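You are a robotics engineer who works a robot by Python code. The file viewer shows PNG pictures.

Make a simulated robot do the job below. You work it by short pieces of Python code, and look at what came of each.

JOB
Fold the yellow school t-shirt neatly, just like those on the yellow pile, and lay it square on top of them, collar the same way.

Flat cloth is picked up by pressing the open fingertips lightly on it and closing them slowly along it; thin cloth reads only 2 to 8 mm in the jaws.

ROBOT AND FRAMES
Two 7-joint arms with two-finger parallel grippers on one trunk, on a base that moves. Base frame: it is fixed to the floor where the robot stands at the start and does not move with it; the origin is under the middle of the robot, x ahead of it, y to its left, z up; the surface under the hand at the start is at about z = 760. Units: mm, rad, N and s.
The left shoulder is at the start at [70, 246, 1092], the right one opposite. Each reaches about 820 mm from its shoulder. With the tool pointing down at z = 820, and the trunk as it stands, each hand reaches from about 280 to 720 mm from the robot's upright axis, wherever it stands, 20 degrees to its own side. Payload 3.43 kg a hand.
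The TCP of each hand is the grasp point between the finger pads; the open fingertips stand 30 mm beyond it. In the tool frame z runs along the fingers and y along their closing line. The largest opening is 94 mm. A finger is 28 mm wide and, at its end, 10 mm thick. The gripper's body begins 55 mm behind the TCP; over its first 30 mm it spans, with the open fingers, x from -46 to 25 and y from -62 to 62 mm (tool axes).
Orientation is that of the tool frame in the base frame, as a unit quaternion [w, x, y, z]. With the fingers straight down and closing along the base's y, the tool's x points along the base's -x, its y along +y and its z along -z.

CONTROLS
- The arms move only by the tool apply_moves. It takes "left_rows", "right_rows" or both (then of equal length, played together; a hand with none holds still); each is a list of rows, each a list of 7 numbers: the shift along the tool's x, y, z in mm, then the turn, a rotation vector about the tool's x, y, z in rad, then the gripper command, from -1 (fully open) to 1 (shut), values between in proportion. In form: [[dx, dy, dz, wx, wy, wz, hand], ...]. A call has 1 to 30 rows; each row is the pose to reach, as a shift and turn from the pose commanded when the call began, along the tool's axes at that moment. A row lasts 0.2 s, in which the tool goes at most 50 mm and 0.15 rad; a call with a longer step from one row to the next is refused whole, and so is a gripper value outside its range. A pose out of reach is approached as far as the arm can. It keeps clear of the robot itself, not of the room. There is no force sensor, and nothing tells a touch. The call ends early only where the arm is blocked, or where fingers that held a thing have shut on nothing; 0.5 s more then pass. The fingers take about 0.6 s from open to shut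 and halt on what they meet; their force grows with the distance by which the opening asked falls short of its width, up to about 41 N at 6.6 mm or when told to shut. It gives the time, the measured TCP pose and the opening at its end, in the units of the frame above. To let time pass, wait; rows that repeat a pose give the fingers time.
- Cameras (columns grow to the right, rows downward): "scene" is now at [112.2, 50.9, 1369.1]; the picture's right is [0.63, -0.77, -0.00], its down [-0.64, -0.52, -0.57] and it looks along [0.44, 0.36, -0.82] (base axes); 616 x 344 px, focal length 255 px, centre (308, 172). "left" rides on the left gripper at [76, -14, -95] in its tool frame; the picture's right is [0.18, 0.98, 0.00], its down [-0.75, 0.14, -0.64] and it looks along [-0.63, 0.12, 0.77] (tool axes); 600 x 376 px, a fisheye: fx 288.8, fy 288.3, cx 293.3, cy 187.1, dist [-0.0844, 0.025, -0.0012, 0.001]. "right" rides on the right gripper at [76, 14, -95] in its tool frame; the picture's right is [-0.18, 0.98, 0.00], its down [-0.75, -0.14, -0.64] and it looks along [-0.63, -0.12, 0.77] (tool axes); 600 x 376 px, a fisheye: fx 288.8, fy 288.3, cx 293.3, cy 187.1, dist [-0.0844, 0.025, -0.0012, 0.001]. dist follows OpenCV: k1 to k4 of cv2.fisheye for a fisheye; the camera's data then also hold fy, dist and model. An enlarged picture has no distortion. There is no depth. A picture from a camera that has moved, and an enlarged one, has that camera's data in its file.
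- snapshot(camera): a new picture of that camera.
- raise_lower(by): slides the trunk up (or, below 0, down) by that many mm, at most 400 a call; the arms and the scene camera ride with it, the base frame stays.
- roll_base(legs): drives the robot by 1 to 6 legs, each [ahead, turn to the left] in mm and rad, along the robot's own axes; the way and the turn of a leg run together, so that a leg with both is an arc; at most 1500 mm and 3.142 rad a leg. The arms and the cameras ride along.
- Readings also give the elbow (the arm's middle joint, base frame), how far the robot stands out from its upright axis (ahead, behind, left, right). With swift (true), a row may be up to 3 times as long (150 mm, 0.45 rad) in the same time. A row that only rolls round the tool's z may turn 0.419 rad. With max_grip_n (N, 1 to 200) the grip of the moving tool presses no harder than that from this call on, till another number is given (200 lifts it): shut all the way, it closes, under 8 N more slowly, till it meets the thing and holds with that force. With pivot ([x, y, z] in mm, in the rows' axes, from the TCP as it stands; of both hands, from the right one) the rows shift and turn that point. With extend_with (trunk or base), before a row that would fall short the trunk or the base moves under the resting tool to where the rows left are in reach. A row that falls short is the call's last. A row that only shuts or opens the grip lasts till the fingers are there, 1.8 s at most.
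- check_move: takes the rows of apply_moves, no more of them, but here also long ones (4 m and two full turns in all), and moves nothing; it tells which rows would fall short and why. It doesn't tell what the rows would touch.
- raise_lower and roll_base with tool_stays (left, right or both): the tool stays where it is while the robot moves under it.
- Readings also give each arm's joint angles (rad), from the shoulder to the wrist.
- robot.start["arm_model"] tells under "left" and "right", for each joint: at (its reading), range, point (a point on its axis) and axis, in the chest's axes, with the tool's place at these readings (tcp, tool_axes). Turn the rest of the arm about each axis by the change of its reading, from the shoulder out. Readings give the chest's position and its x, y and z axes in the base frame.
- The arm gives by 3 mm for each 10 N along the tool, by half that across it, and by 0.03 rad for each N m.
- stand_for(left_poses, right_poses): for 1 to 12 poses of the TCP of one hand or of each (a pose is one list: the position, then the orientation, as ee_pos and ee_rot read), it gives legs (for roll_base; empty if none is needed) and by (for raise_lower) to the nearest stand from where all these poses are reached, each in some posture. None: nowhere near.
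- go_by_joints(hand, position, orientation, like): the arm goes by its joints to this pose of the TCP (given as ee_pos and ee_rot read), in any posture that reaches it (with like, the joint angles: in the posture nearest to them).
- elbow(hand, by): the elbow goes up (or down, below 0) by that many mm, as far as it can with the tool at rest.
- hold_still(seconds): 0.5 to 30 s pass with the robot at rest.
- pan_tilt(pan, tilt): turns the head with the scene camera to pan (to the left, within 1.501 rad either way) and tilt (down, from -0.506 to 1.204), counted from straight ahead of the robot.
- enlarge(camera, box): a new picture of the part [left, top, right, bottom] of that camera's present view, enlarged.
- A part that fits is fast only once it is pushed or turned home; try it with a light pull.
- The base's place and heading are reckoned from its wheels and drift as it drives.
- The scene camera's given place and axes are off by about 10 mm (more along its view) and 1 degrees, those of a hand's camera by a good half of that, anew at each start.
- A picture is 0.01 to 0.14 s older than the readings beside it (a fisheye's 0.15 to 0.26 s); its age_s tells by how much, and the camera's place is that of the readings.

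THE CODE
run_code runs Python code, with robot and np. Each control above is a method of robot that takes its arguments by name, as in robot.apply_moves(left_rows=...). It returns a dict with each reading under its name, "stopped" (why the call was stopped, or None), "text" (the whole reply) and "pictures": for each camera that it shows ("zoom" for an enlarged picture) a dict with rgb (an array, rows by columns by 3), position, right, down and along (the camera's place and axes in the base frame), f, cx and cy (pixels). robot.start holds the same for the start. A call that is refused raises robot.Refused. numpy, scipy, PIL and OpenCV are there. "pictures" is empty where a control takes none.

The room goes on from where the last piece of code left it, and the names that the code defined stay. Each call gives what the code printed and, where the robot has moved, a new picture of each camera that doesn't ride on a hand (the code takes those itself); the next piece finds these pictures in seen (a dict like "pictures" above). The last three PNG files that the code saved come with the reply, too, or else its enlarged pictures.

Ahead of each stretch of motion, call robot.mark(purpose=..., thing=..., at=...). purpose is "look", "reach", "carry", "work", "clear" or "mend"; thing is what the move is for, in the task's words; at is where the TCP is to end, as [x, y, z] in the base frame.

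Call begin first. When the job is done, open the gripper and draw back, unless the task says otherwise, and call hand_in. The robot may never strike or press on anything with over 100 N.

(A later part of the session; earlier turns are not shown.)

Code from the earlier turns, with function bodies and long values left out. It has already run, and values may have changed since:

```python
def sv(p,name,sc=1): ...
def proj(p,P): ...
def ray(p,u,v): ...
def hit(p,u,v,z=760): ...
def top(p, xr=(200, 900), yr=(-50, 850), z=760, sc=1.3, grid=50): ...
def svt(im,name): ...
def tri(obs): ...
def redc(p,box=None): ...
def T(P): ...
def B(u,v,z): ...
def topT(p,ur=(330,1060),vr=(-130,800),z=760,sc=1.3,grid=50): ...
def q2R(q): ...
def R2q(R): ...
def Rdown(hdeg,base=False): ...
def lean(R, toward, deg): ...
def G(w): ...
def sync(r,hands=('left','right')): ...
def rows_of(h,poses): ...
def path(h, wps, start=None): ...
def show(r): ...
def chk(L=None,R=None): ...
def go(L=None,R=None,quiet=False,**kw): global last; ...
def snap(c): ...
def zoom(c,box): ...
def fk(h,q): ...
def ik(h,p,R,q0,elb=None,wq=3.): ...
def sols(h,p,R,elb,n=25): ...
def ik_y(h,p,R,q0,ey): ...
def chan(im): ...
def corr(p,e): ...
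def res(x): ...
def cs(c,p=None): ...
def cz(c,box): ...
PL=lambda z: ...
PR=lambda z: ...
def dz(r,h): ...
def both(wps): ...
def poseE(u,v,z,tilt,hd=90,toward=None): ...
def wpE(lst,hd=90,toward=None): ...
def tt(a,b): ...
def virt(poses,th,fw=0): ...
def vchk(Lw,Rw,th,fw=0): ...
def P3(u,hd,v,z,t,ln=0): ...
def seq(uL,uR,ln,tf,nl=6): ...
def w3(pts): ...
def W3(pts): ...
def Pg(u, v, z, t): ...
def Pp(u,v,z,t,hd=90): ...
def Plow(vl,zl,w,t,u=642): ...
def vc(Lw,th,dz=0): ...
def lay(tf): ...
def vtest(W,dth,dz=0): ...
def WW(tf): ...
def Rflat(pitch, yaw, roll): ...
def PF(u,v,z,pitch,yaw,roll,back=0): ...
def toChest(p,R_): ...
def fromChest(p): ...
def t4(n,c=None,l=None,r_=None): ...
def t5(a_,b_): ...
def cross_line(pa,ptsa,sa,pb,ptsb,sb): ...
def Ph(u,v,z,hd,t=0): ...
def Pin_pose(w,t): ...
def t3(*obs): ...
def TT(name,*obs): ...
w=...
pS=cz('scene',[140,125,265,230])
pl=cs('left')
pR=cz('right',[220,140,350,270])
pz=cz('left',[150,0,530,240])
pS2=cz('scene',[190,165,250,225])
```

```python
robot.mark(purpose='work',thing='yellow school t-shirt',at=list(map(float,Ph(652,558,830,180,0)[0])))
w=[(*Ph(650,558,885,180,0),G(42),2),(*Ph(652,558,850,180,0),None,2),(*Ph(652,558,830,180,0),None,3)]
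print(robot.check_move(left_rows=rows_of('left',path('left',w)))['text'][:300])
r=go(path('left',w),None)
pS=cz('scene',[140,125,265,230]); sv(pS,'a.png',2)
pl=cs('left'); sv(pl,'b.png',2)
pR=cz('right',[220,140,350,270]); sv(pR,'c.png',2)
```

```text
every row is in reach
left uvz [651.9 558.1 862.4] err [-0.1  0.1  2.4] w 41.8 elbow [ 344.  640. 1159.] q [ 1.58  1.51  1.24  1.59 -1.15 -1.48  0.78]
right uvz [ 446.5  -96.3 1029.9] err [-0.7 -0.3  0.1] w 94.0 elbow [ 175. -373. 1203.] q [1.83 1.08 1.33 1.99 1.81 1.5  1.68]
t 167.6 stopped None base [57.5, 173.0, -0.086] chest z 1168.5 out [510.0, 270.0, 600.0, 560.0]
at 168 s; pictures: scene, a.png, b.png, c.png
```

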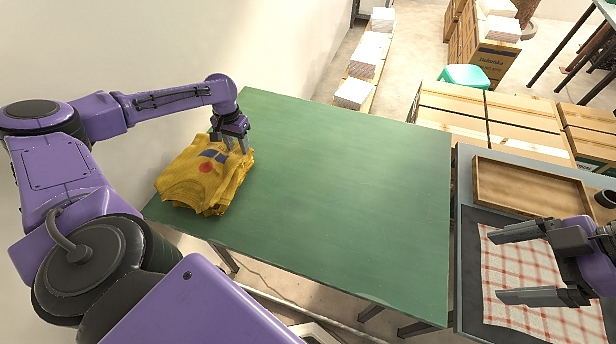

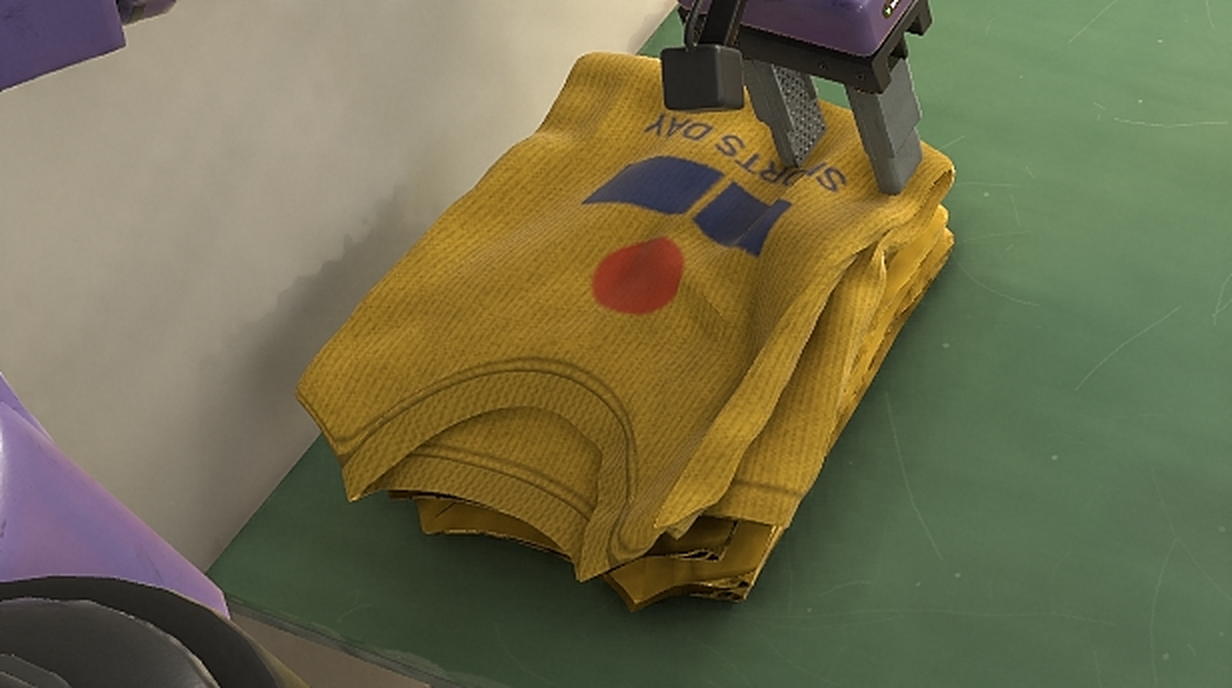

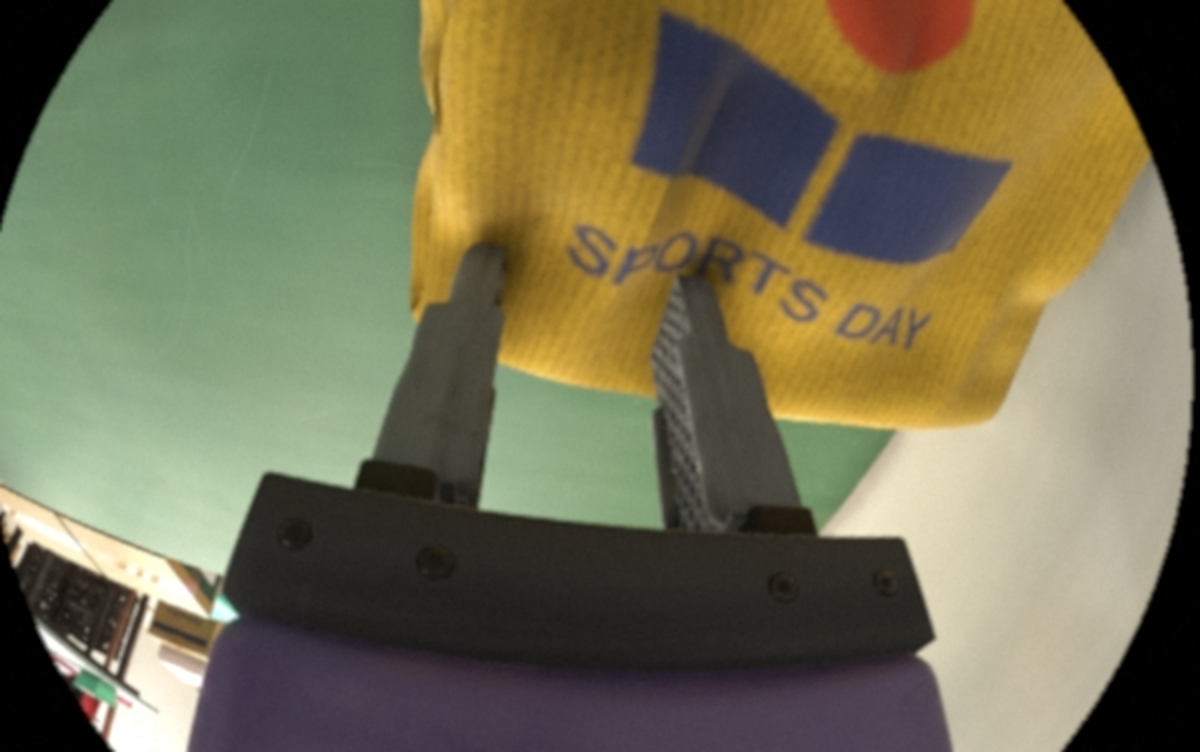

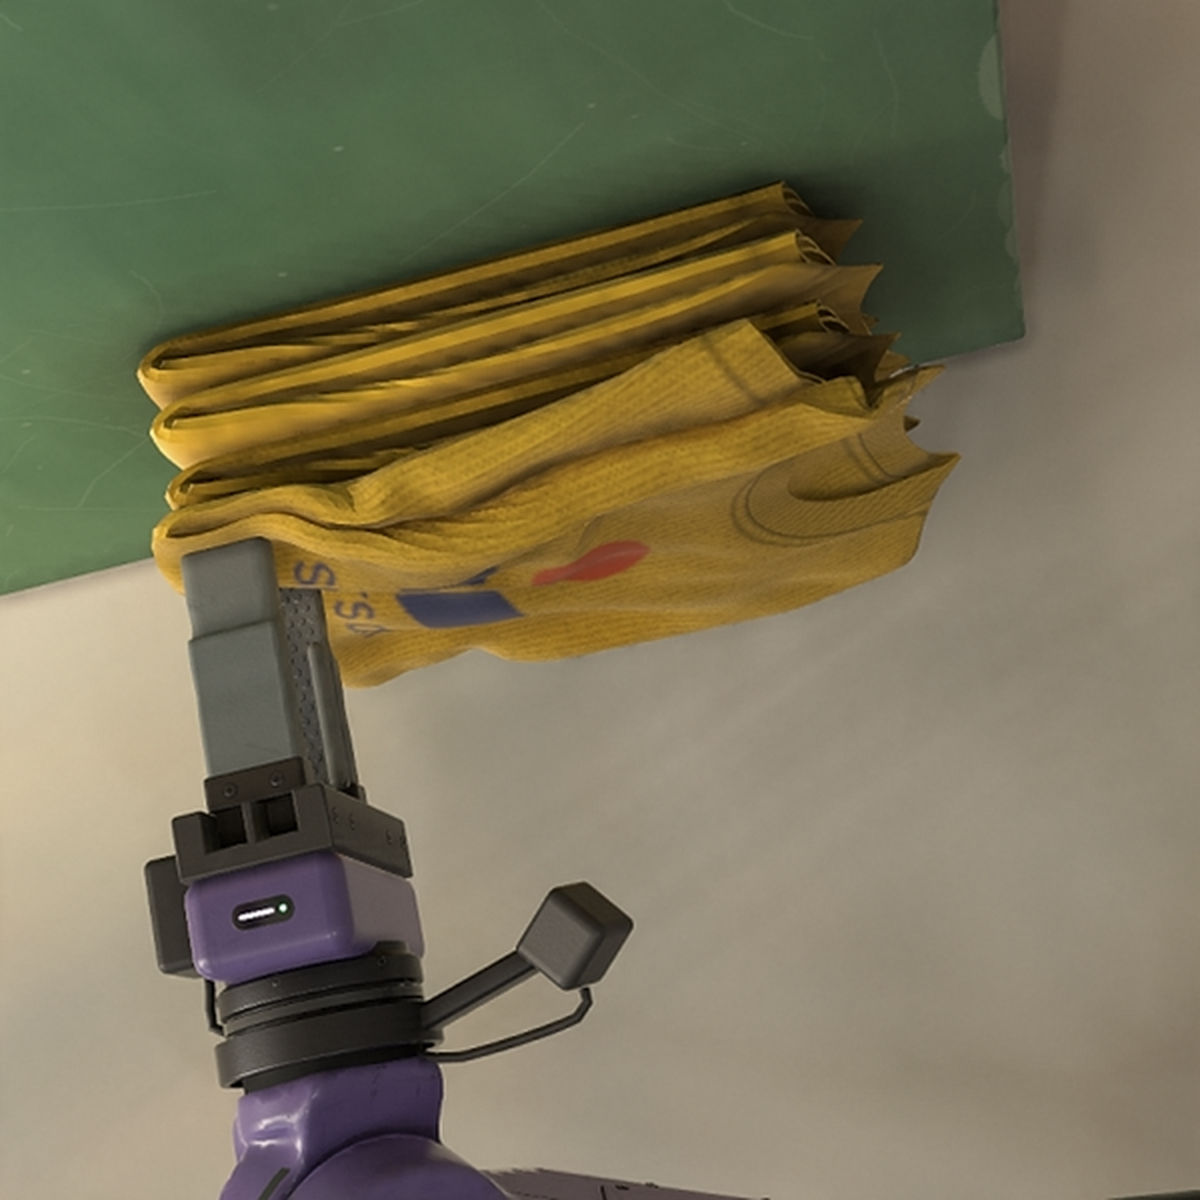

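```python
print([ (j['at'],j['range']) for j in robot.start['arm_model']['left']['joints']] if 'joints' in robot.start['arm_model']['left'] else robot.start['arm_model']['left'])
for hd,mid in ((90,135),(270,225)):
    w=[(*Ph(652,558,860,180,0),None,2),(*Ph(640,545,895,180,0),None,2),(*Ph(580,495,895,mid,0),G(50),6),(*Ph(517,470,860,hd,0),G(50),6),(*Ph(515,472,812,hd,0),None,2),(*Ph(515,500,812,hd,0),None,4)]
    print(hd,robot.check_move(left_rows=rows_of('left',path('left',w)))['text'][:400])
```

```text
{'at': [2.72568, -0.2234, -0.79517, 1.83556, 0.88558, -1.41599, -0.49899], 'range': [[-1.15192, 2.96706], [-0.40143, 2.56563], [-2.56563, 2.56563], [0.03491, 2.51327], [-2.86234, 2.86234], [-2.86234, 2.86234], [-3.00197, 3.00197]], 'point': [[69.8, 177.0, 0.1], [69.8, 246.2, 0.1], [104.0, 227.0, 77.6], [204.7, 202.7, 254.3], [283.2, 279.9, 239.5], [414.3, 446.0, 156.1], [414.3, 445.9, 101.1]], 'axis': [[0.0, -1.0, 0.0], [-0.9149, 0.0, 0.4038], [-0.3938, 0.2216, -0.8921], [-0.5906, 0.6827, 0.4302], [-0.5767, -0.73, 0.3667], [0.4136, -0.7604, 0.5007], [0.0004, 0.0009, 1.0]], 'slides': [False, False, False, False, False, False, False], 'tcp': [414.3, 445.8, -33.9], 'tool_axes': [[-1.0, 0.0012, 0.0004], [0.0012, 1.0, -0.0009], [-0.0004, -0.0009, -1.0]]}
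90 every row is in reach
270 every row is in reach
at 168 s; pictures: scene
```

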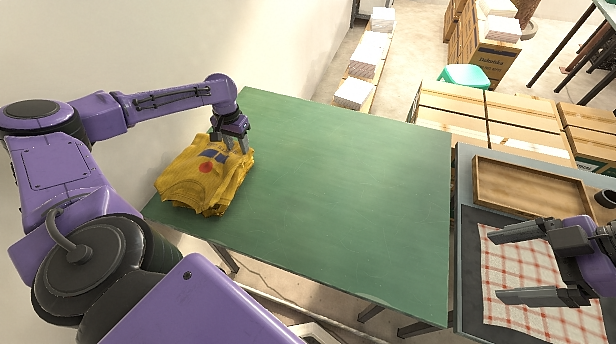

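```python
robot.mark(purpose='mend',thing='yellow school t-shirt',at=list(map(float,Ph(512,500,810,270,0)[0])))
hd,mid=270,225
w=[(*Ph(652,558,860,180,0),None,2),(*Ph(640,545,895,183,0),None,1),(*Ph(580,495,895,mid,0),G(44),5),(*Ph(514,462,850,hd,0),G(40),6),(*Ph(512,464,812,hd,0),None,2)]
r=go(path('left',w),None)
pS=cz('scene',[140,125,265,230]); sv(pS,'a.png',2)
pl=cs('left'); sv(pl,'b.png',2)
pR=cz('right',[220,140,350,270]); sv(pR,'c.png',2)
```

```text
left uvz [511.6 464.1 842. ] err [-0.4  0.1  0. ] w 39.2 elbow [ 271.  662. 1157.] q [ 1.55  1.77  1.14  2.23 -1.44 -1.44  2.77]
right uvz [ 447.   -96.  1029.9] err [-0.2  0.   0.1] w 94.0 elbow [ 175. -373. 1203.] q [1.83 1.08 1.33 1.99 1.82 1.5  1.68]
t 171.4 stopped None base [57.5, 173.0, -0.086] chest z 1168.4 out [510.0, 270.0, 600.0, 560.0]
at 171 s; pictures: scene, a.png, b.png, c.png
```

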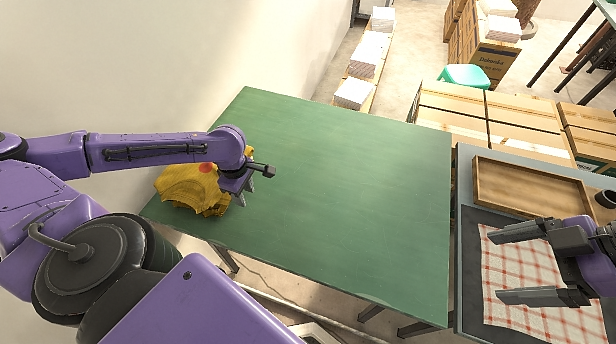

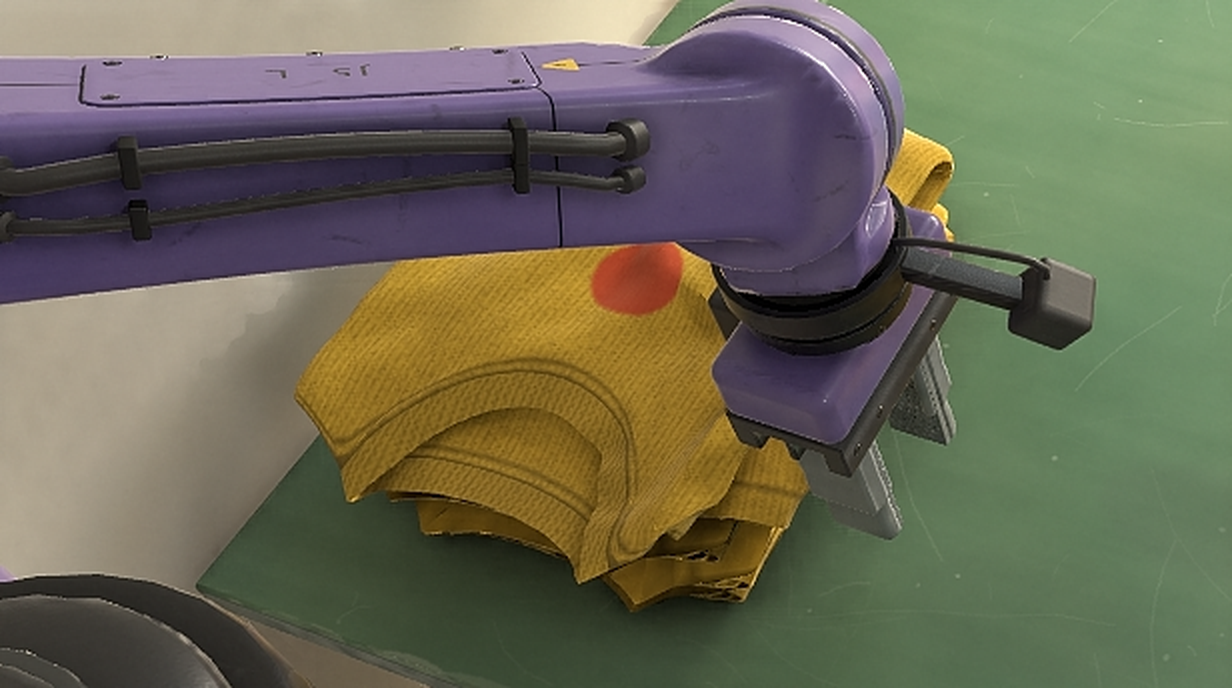

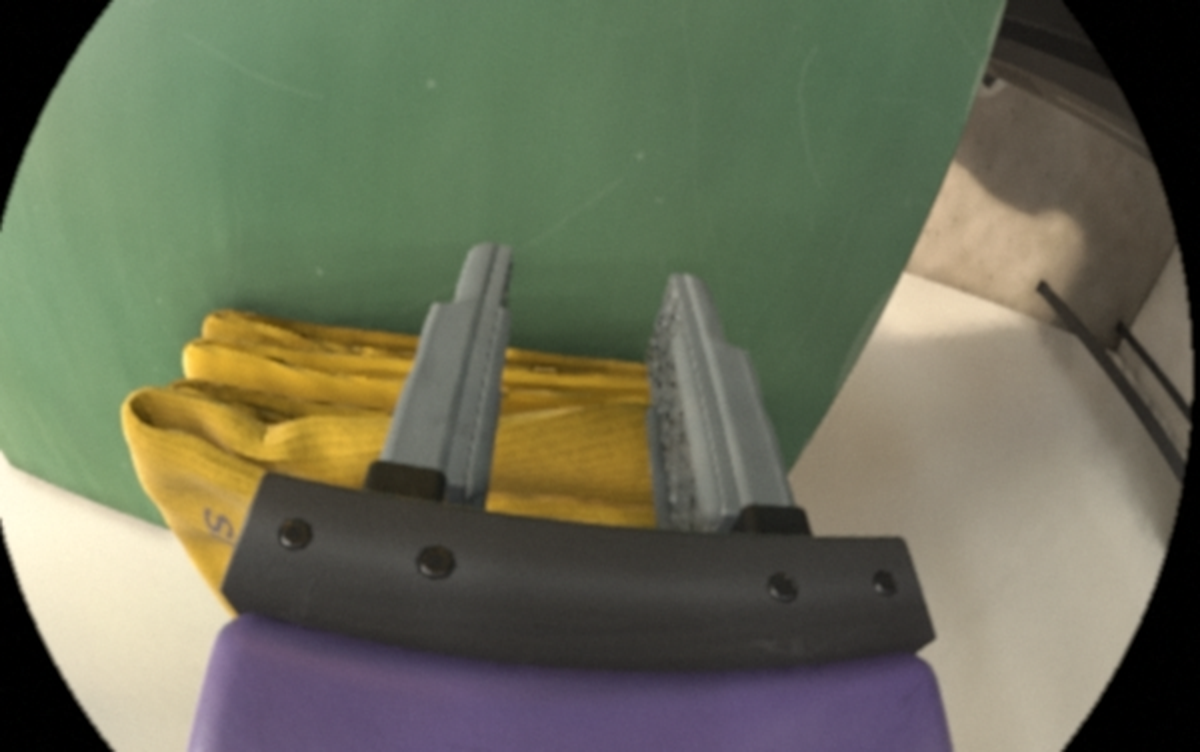

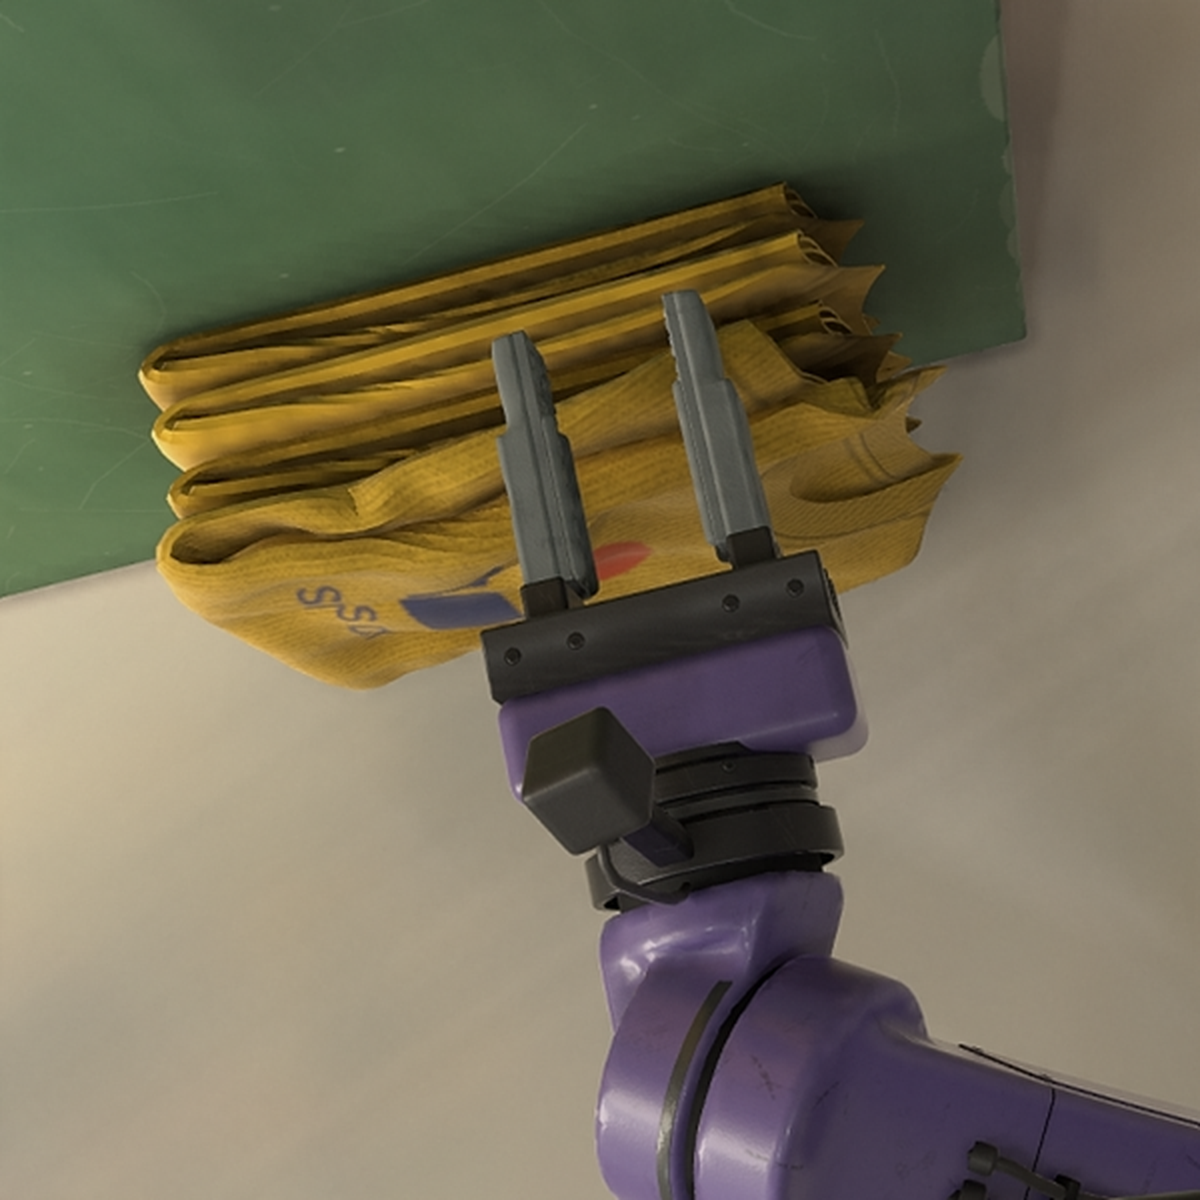

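```python
w=[(*Ph(510,477,809,270,0),None,2),(*Ph(509,488,816,270,0),None,3),(*Ph(508,502,820,270,0),None,4)]
r=go(path('left',w),None)
pS=cz('scene',[140,125,265,230]); sv(pS,'a.png',2)
pl=cs('left'); sv(pl,'b.png',2)
pR=cz('right',[220,140,350,270]); sv(pR,'c.png',2)
```

```text
left uvz [507.7 502.  850.3] err [-0.3  0.   0.3] w 39.2 elbow [ 242.  666. 1162.] q [ 1.5   1.88  1.22  2.21 -1.4  -1.44  2.63]
right uvz [ 447.   -96.  1029.9] err [-0.2  0.   0.1] w 94.0 elbow [ 175. -373. 1203.] q [1.83 1.08 1.33 1.99 1.82 1.5  1.68]
t 173.6 stopped None base [57.5, 173.0, -0.086] chest z 1167.9 out [510.0, 270.0, 600.0, 560.0]
at 174 s; pictures: scene, a.png, b.png, c.png
```

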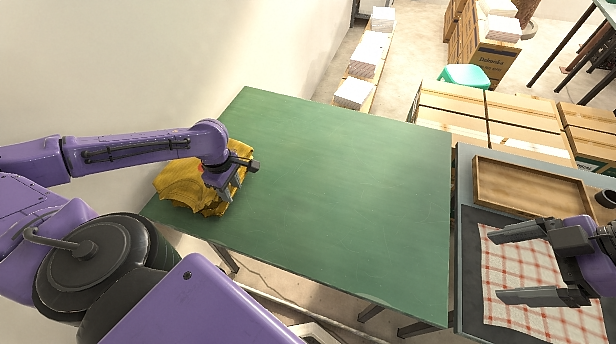

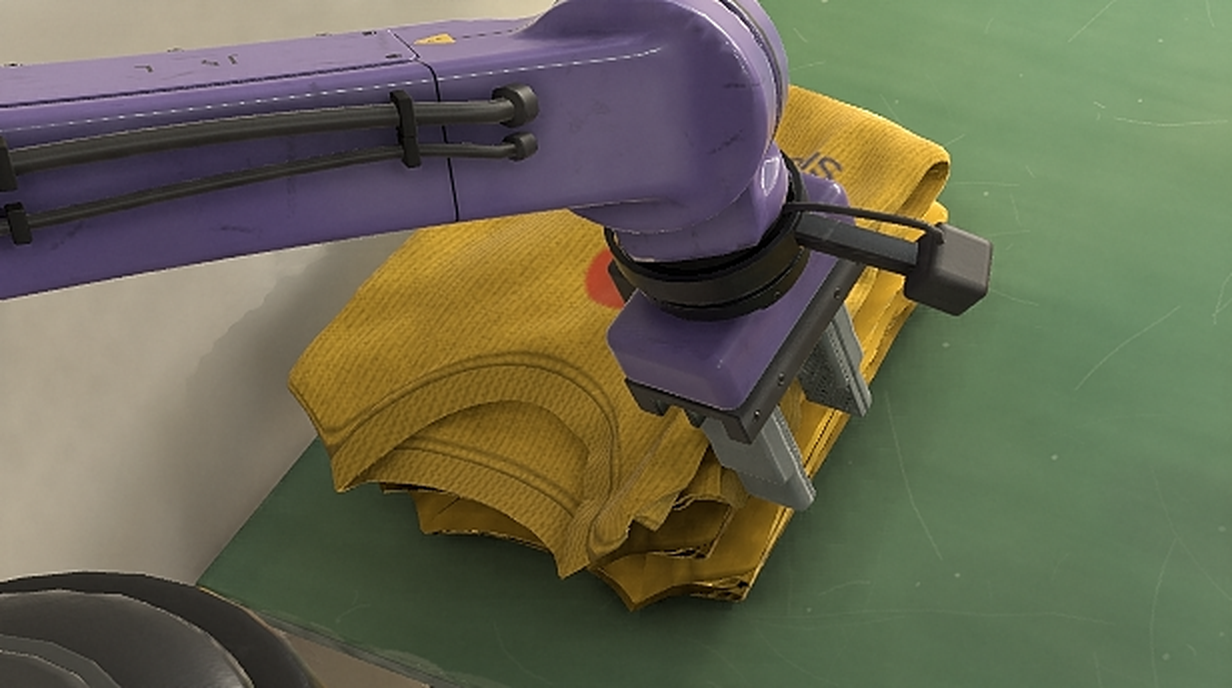

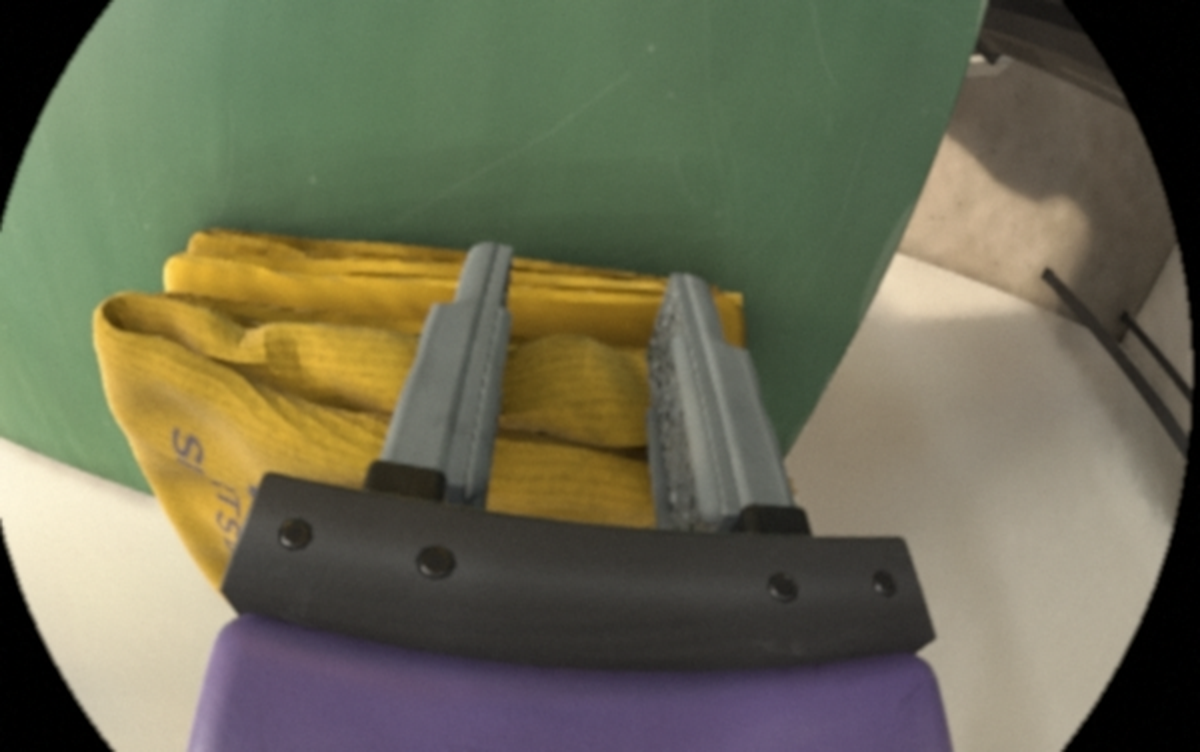

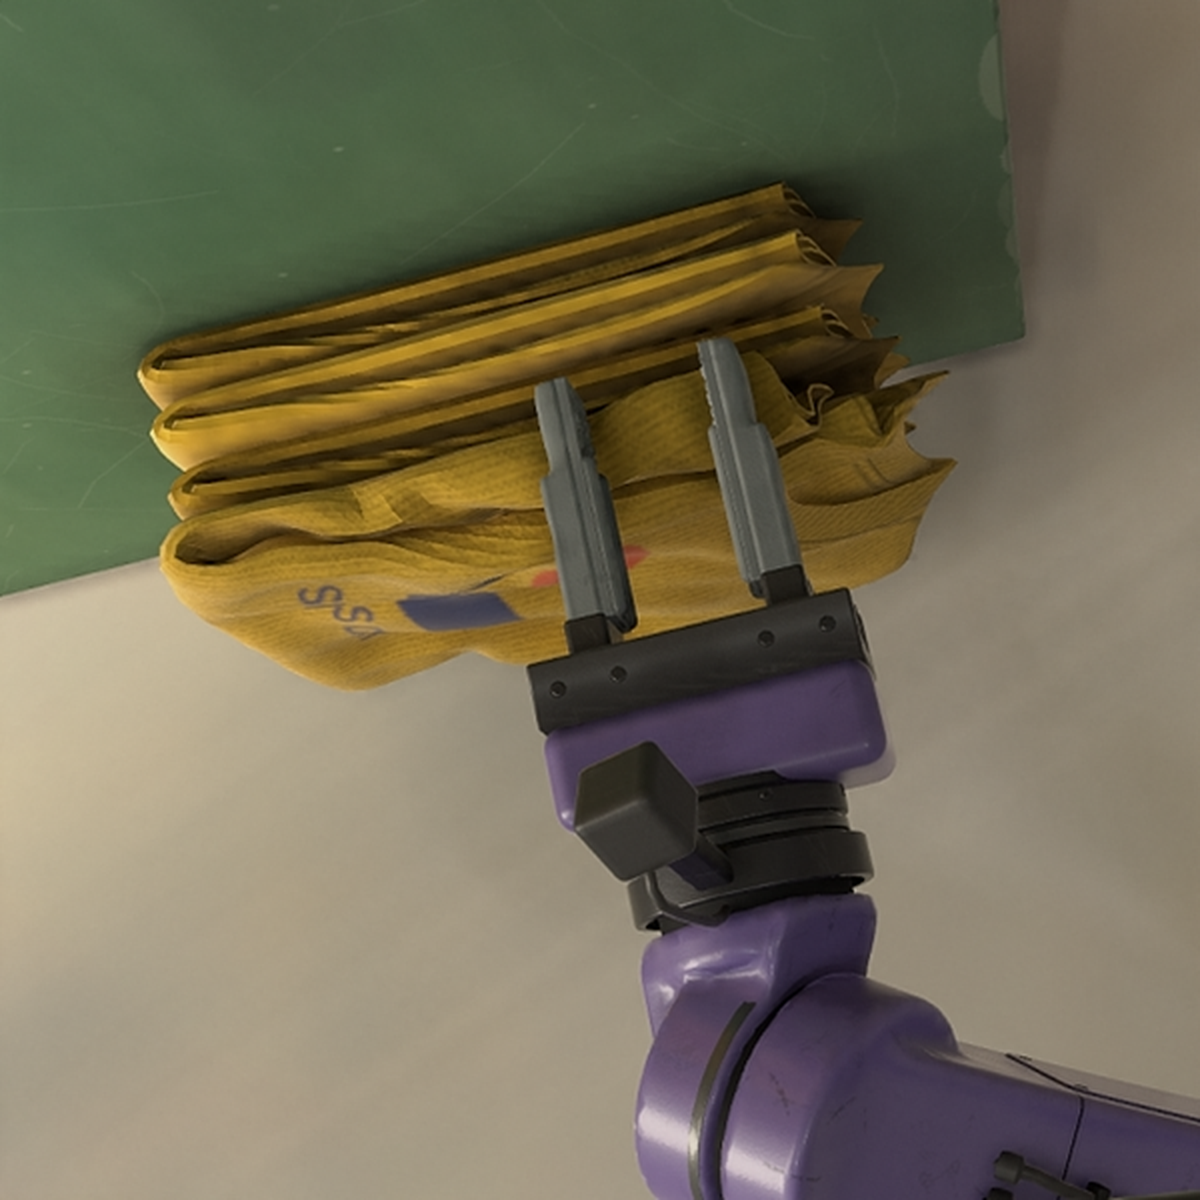

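```python
w=[(*Ph(508,484,821,270,0),None,2),(*Ph(510,472,850,270,0),None,2),(*Ph(515,490,905,270,0),None,2)]
r=go(path('left',w),None)
pS=cz('scene',[140,125,265,230]); sv(pS,'a.png',2)
pl=cs('left'); sv(pl,'b.png',2)
pR=cz('right',[220,140,350,270]); sv(pR,'c.png',2)
```

```text
left uvz [514.7 490.1 935.4] err [-0.3  0.1  0.4] w 39.2 elbow [ 232.  667. 1164.] q [ 1.57  1.92  1.43  2.28 -1.12 -1.76  2.76]
right uvz [ 447.1  -95.9 1029.8] err [-0.1  0.1  0. ] w 94.0 elbow [ 175. -373. 1203.] q [1.83 1.08 1.33 1.99 1.82 1.5  1.68]
t 175.4 stopped None base [57.5, 173.0, -0.086] chest z 1167.9 out [510.0, 270.0, 590.0, 560.0]
at 175 s; pictures: scene, a.png, b.png, c.png
```

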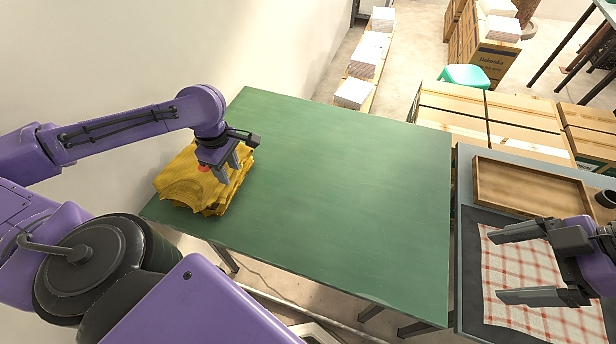

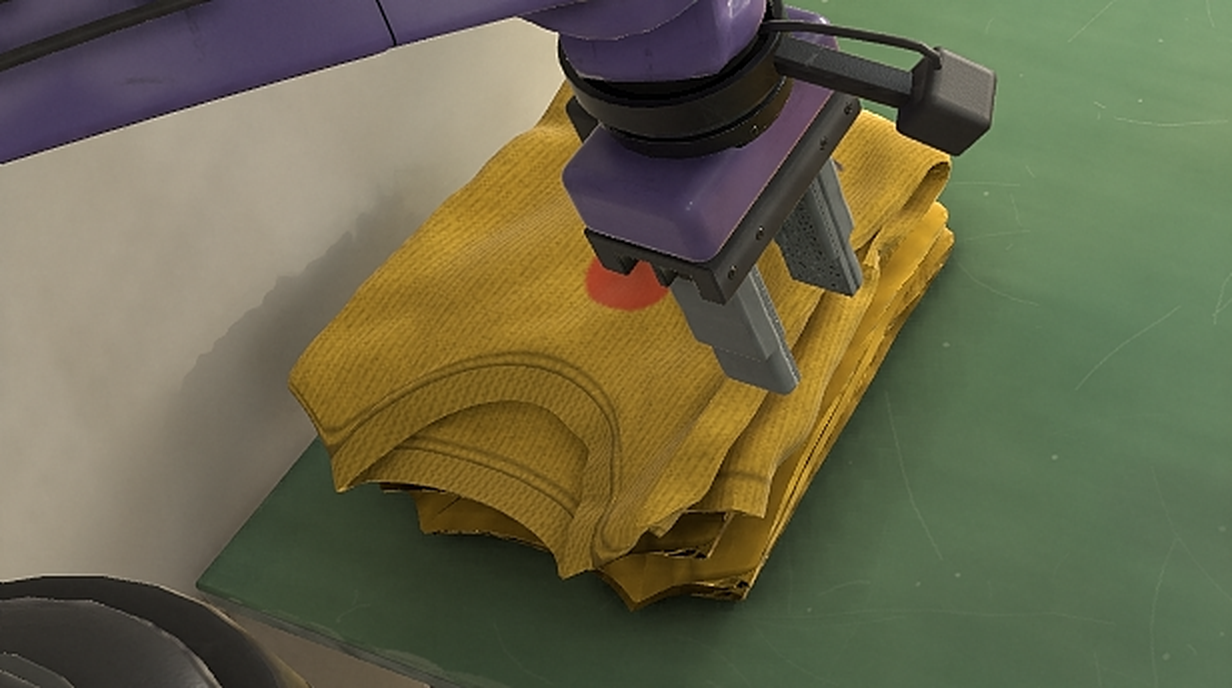

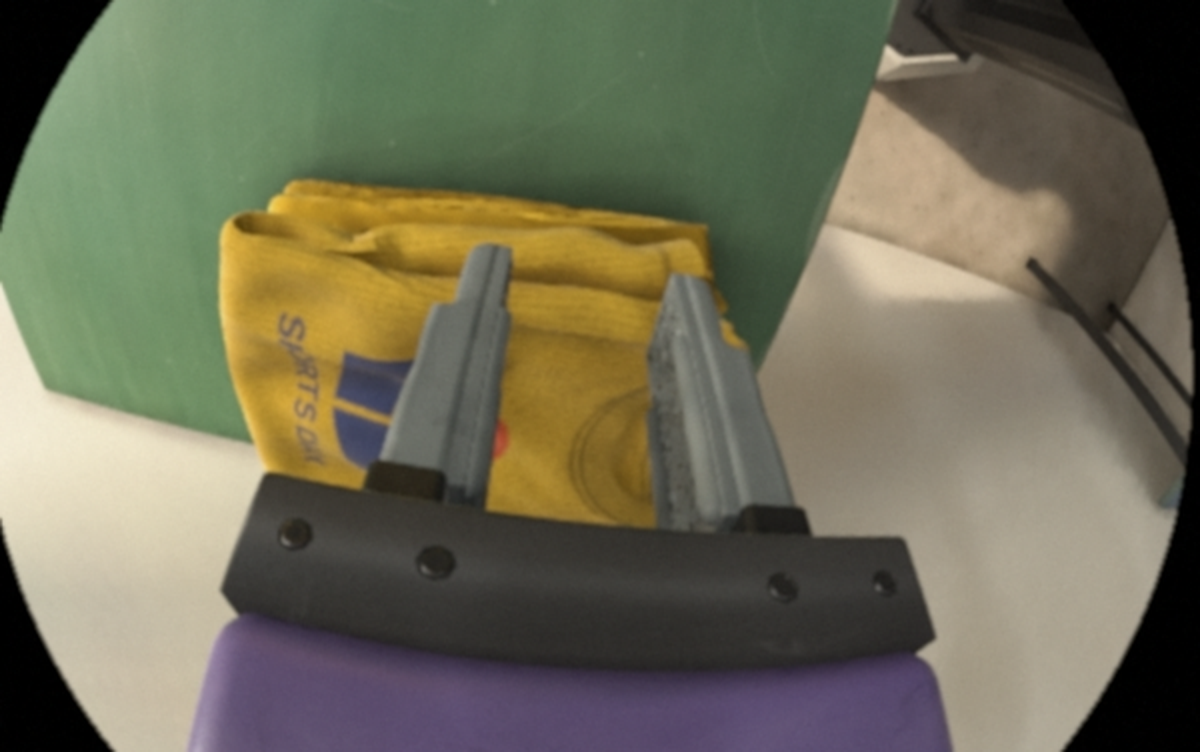

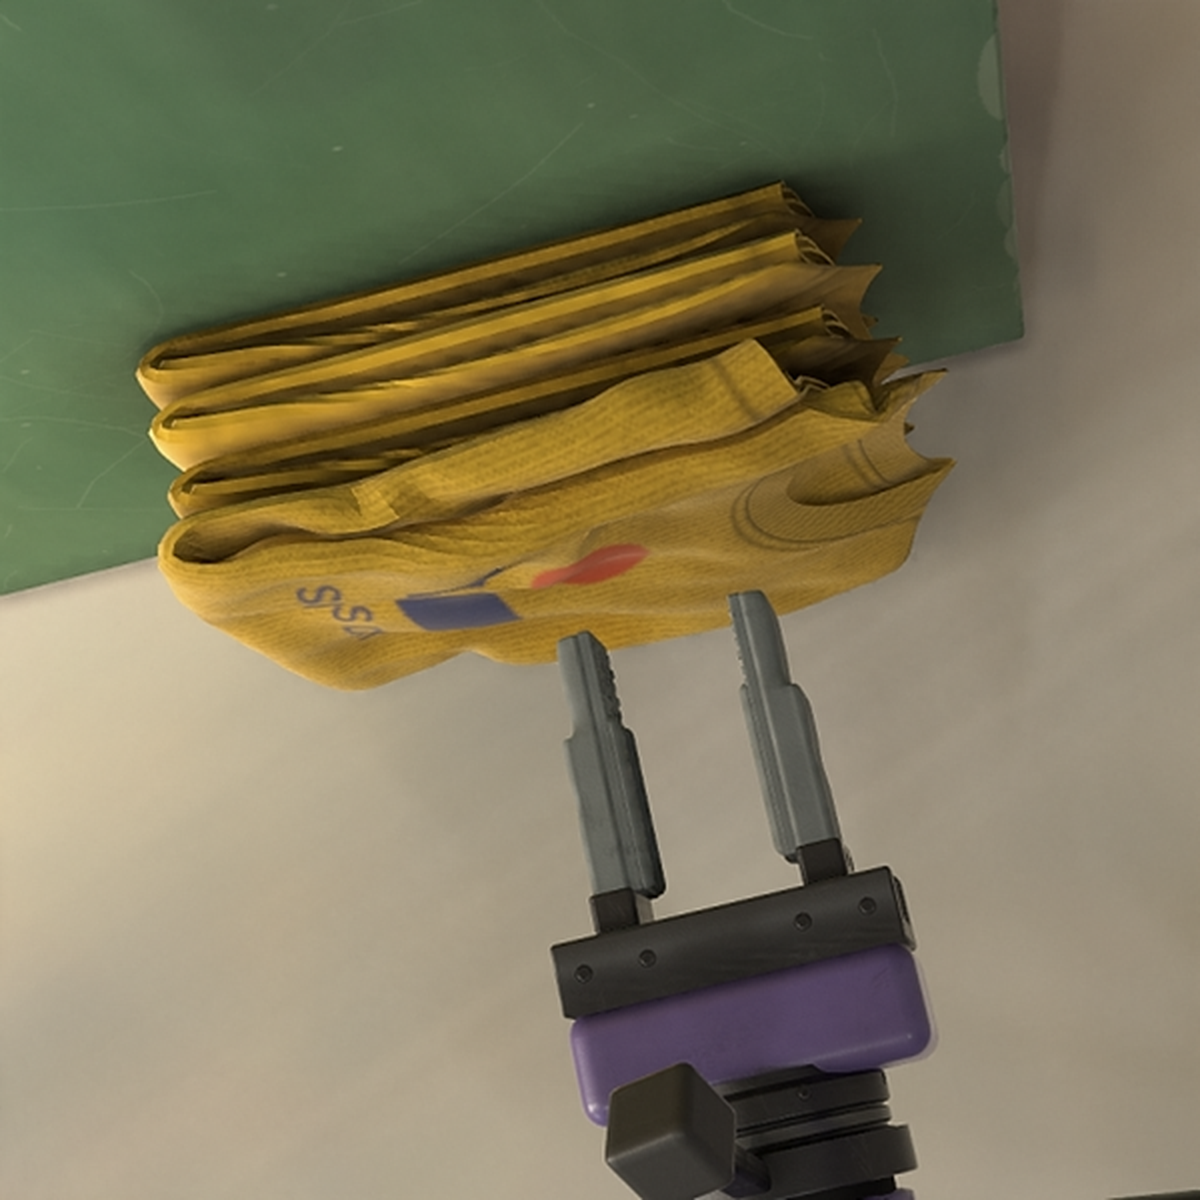

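```python
TT('R collar tip',(pS,562,579),(pR,947,371))
TT('L collar tip',(pS,338,492),(pR,957,459))
TT('R shoulder',(pS,663,535),(pR,861,382))
TT('R hem',(pS,764,518),(pR,753,339))
TT('pile top R sh',(pS,708,556),(pR,822,307))
TT('pile top collar tip R',(pS,590,565),(pR,900,338))
TT('pile bottom R sh',(pS,747,598),(pR,780,182))
TT('R fold',(pS,949,165),(pR,162,550),(pl,226,222))
TT('blue R far',(pl,344,352),(pR,395,600))
pz=cz('left',[90,70,400,280]); sv(pz,'a.png',2)
pS2=cz('scene',[170,165,245,225]); sv(pS2,'b.png',2)
```

```text
R collar tip [417.3 563.  828.5] [2.8 2.8]
L collar tip [420.  675.5 828.3] [2.4 2.4]
R shoulder [445.3 531.2 835. ] [2. 2.]
R hem [472.6 503.8 821.4] [2.9 2.9]
pile top R sh [451.5 521.7 811.3] [1.7 1.7]
pile top collar tip R [430.3 564.7 813.6] [1.7 1.7]
pile bottom R sh [454.8 517.7 769. ] [1.9 1.9]
R fold [667.9 514.1 837.1] [5.2 3.2 2.8]
blue R far [608.1 563.8 858.5] [3.9 3.9]
at 175 s; pictures: a.png, b.png
```

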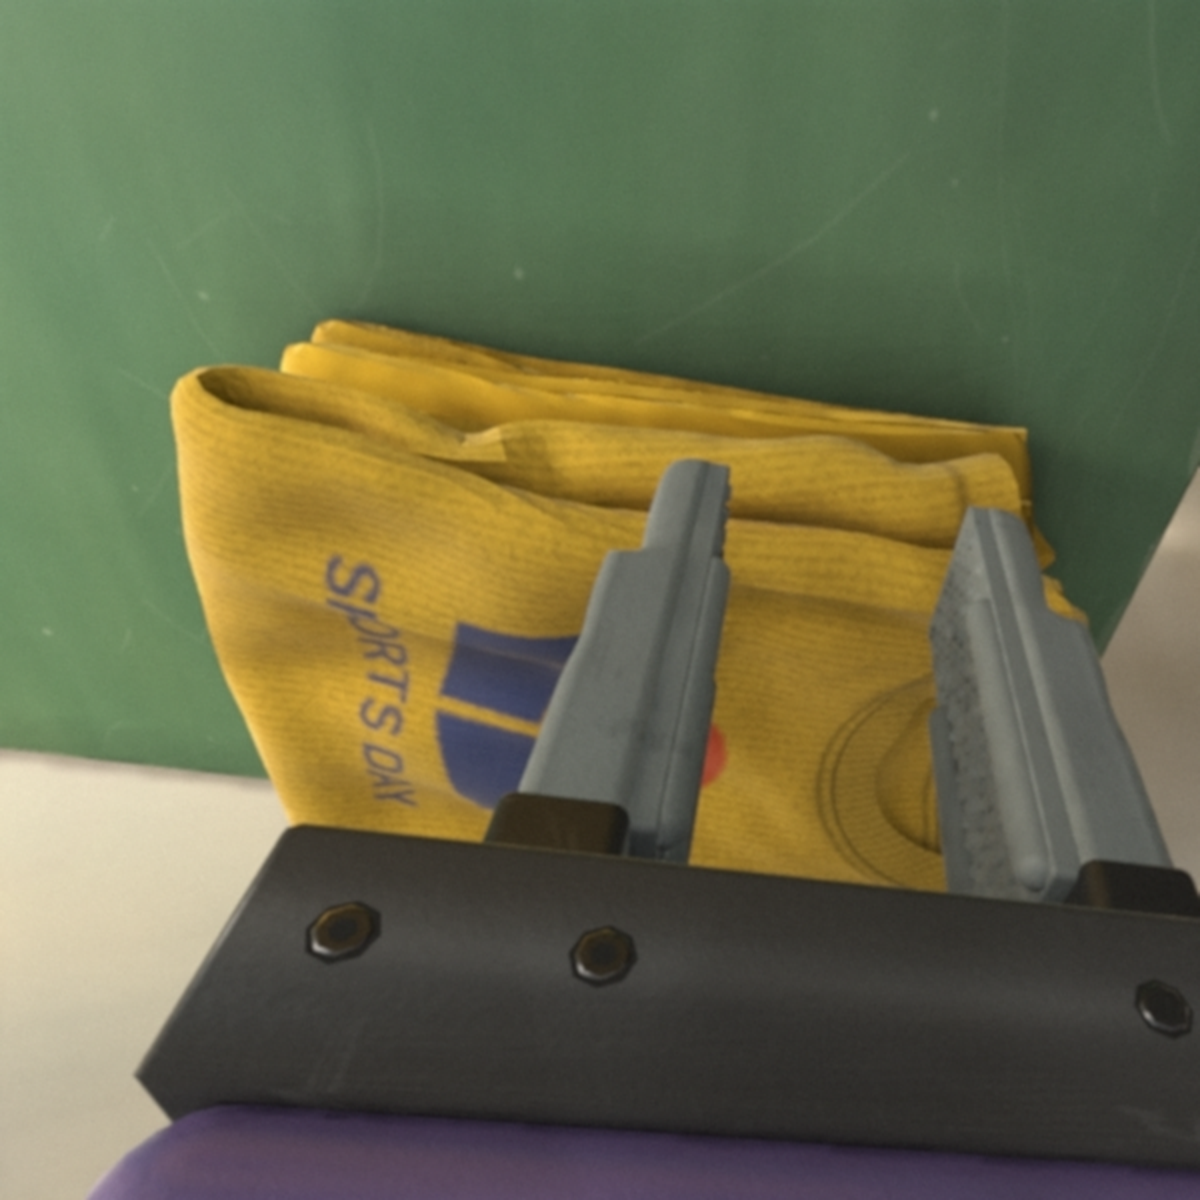

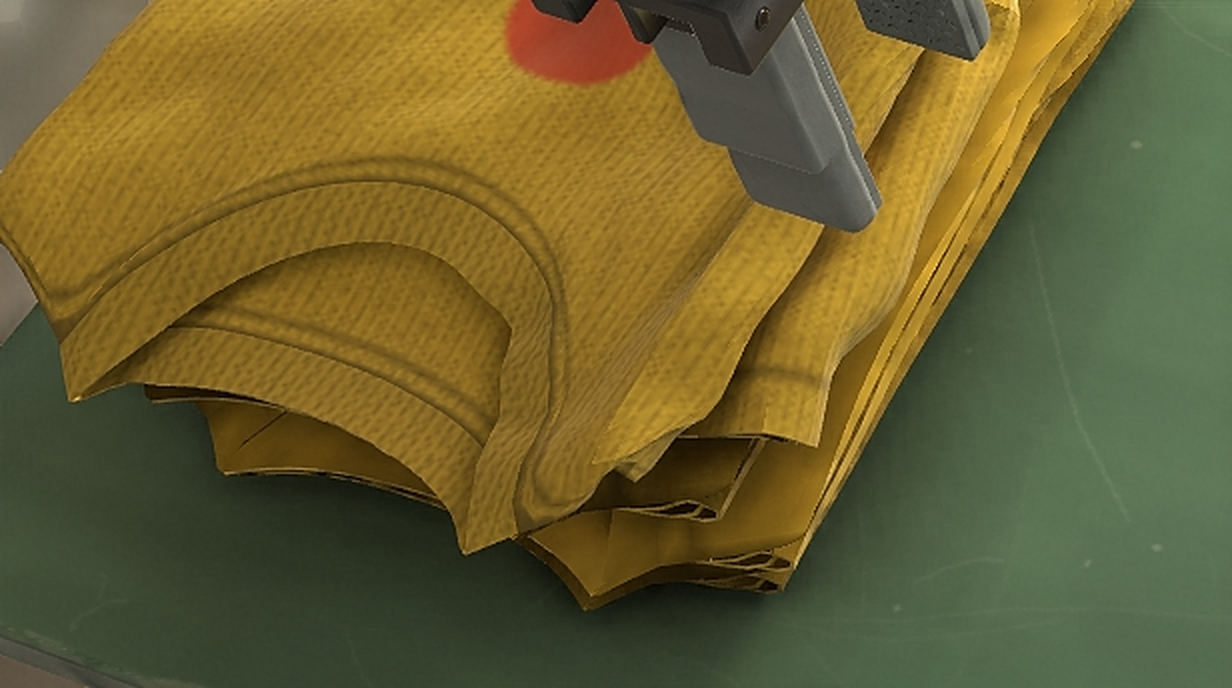

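```python
def rayv(p,x,y,v):
    a=np.array(T(hit(p,x/2,y/2,800.))); b=np.array(T(hit(p,x/2,y/2,900.)))
    s=(v-a[1])/(b[1]-a[1]); return np.round(a+s*(b-a))
for xy in [(300,675),(355,690),(420,672),(470,652),(520,664),(650,643),(790,608),(905,567)]:
    print('left edge',xy,rayv(pR,*xy,710),rayv(pR,*xy,690))
for xy in [(820,425),(760,453),(650,487),(560,520),(500,560),(430,582),(330,585),(200,605)]:
    print('right ridge',xy,rayv(pR,*xy,545),rayv(pR,*xy,560))
```

```text
left edge (300, 675) [687. 710. 841.] [682. 690. 846.]
left edge (355, 690) [667. 710. 852.] [662. 690. 857.]
left edge (420, 672) [641. 710. 851.] [636. 690. 856.]
left edge (470, 652) [620. 710. 848.] [616. 690. 853.]
left edge (520, 664) [602. 710. 857.] [598. 690. 862.]
left edge (650, 643) [551. 710. 861.] [549. 690. 866.]
left edge (790, 608) [496. 710. 861.] [495. 690. 865.]
left edge (905, 567) [451. 710. 856.] [450. 690. 861.]
right ridge (820, 425) [463. 545. 842.] [464. 560. 838.]
right ridge (760, 453) [484. 545. 846.] [485. 560. 842.]
right ridge (650, 487) [520. 545. 848.] [522. 560. 844.]
right ridge (560, 520) [550. 545. 852.] [553. 560. 848.]
right ridge (500, 560) [572. 545. 860.] [575. 560. 856.]
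right ridge (430, 582) [595. 545. 861.] [599. 560. 857.]
right ridge (330, 585) [628. 545. 854.] [631. 560. 850.]
right ridge (200, 605) [671. 545. 850.] [676. 560. 846.]
at 175 s; pictures: none, as the robot has not moved
```

```python
robot.mark(purpose='work',thing='yellow school t-shirt',at=list(map(float,Ph(542,547,832,270,0)[0])))
w=[(*Ph(538,545,890,270,0),G(78),3),(*Ph(542,549,855,270,0),None,2),(*Ph(542,546,832,270,0),None,3)]
w2=w+[(*Ph(542,546,860,270,0),None,2),(*Ph(535,570,900,270,2),None,2),(*Ph(515,680,900,270,8),None,4),(*Ph(515,690,835,270,8),None,4)]
print(robot.check_move(left_rows=rows_of('left',path('left',w2)))['text'][:400])
r=go(path('left',w),None)
pS=cz('scene',[140,125,265,230]); sv(pS,'a.png',2)
pR=cz('right',[220,140,350,270]); sv(pR,'c.png',2)
```

```text
every row is in reach
left uvz [541.9 546.2 864. ] err [-0.1  0.2  2. ] w 78.0 elbow [ 247.  666. 1159.] q [ 1.56  1.86  1.24  2.04 -1.29 -1.5   2.48]
right uvz [ 446.7  -96.1 1030. ] err [-0.5 -0.1  0.2] w 94.0 elbow [ 175. -373. 1203.] q [1.83 1.08 1.33 1.99 1.82 1.5  1.68]
t 177.4 stopped None base [57.5, 173.0, -0.086] chest z 1168.0 out [510.0, 270.0, 590.0, 560.0]
at 177 s; pictures: scene, a.png, c.png
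```

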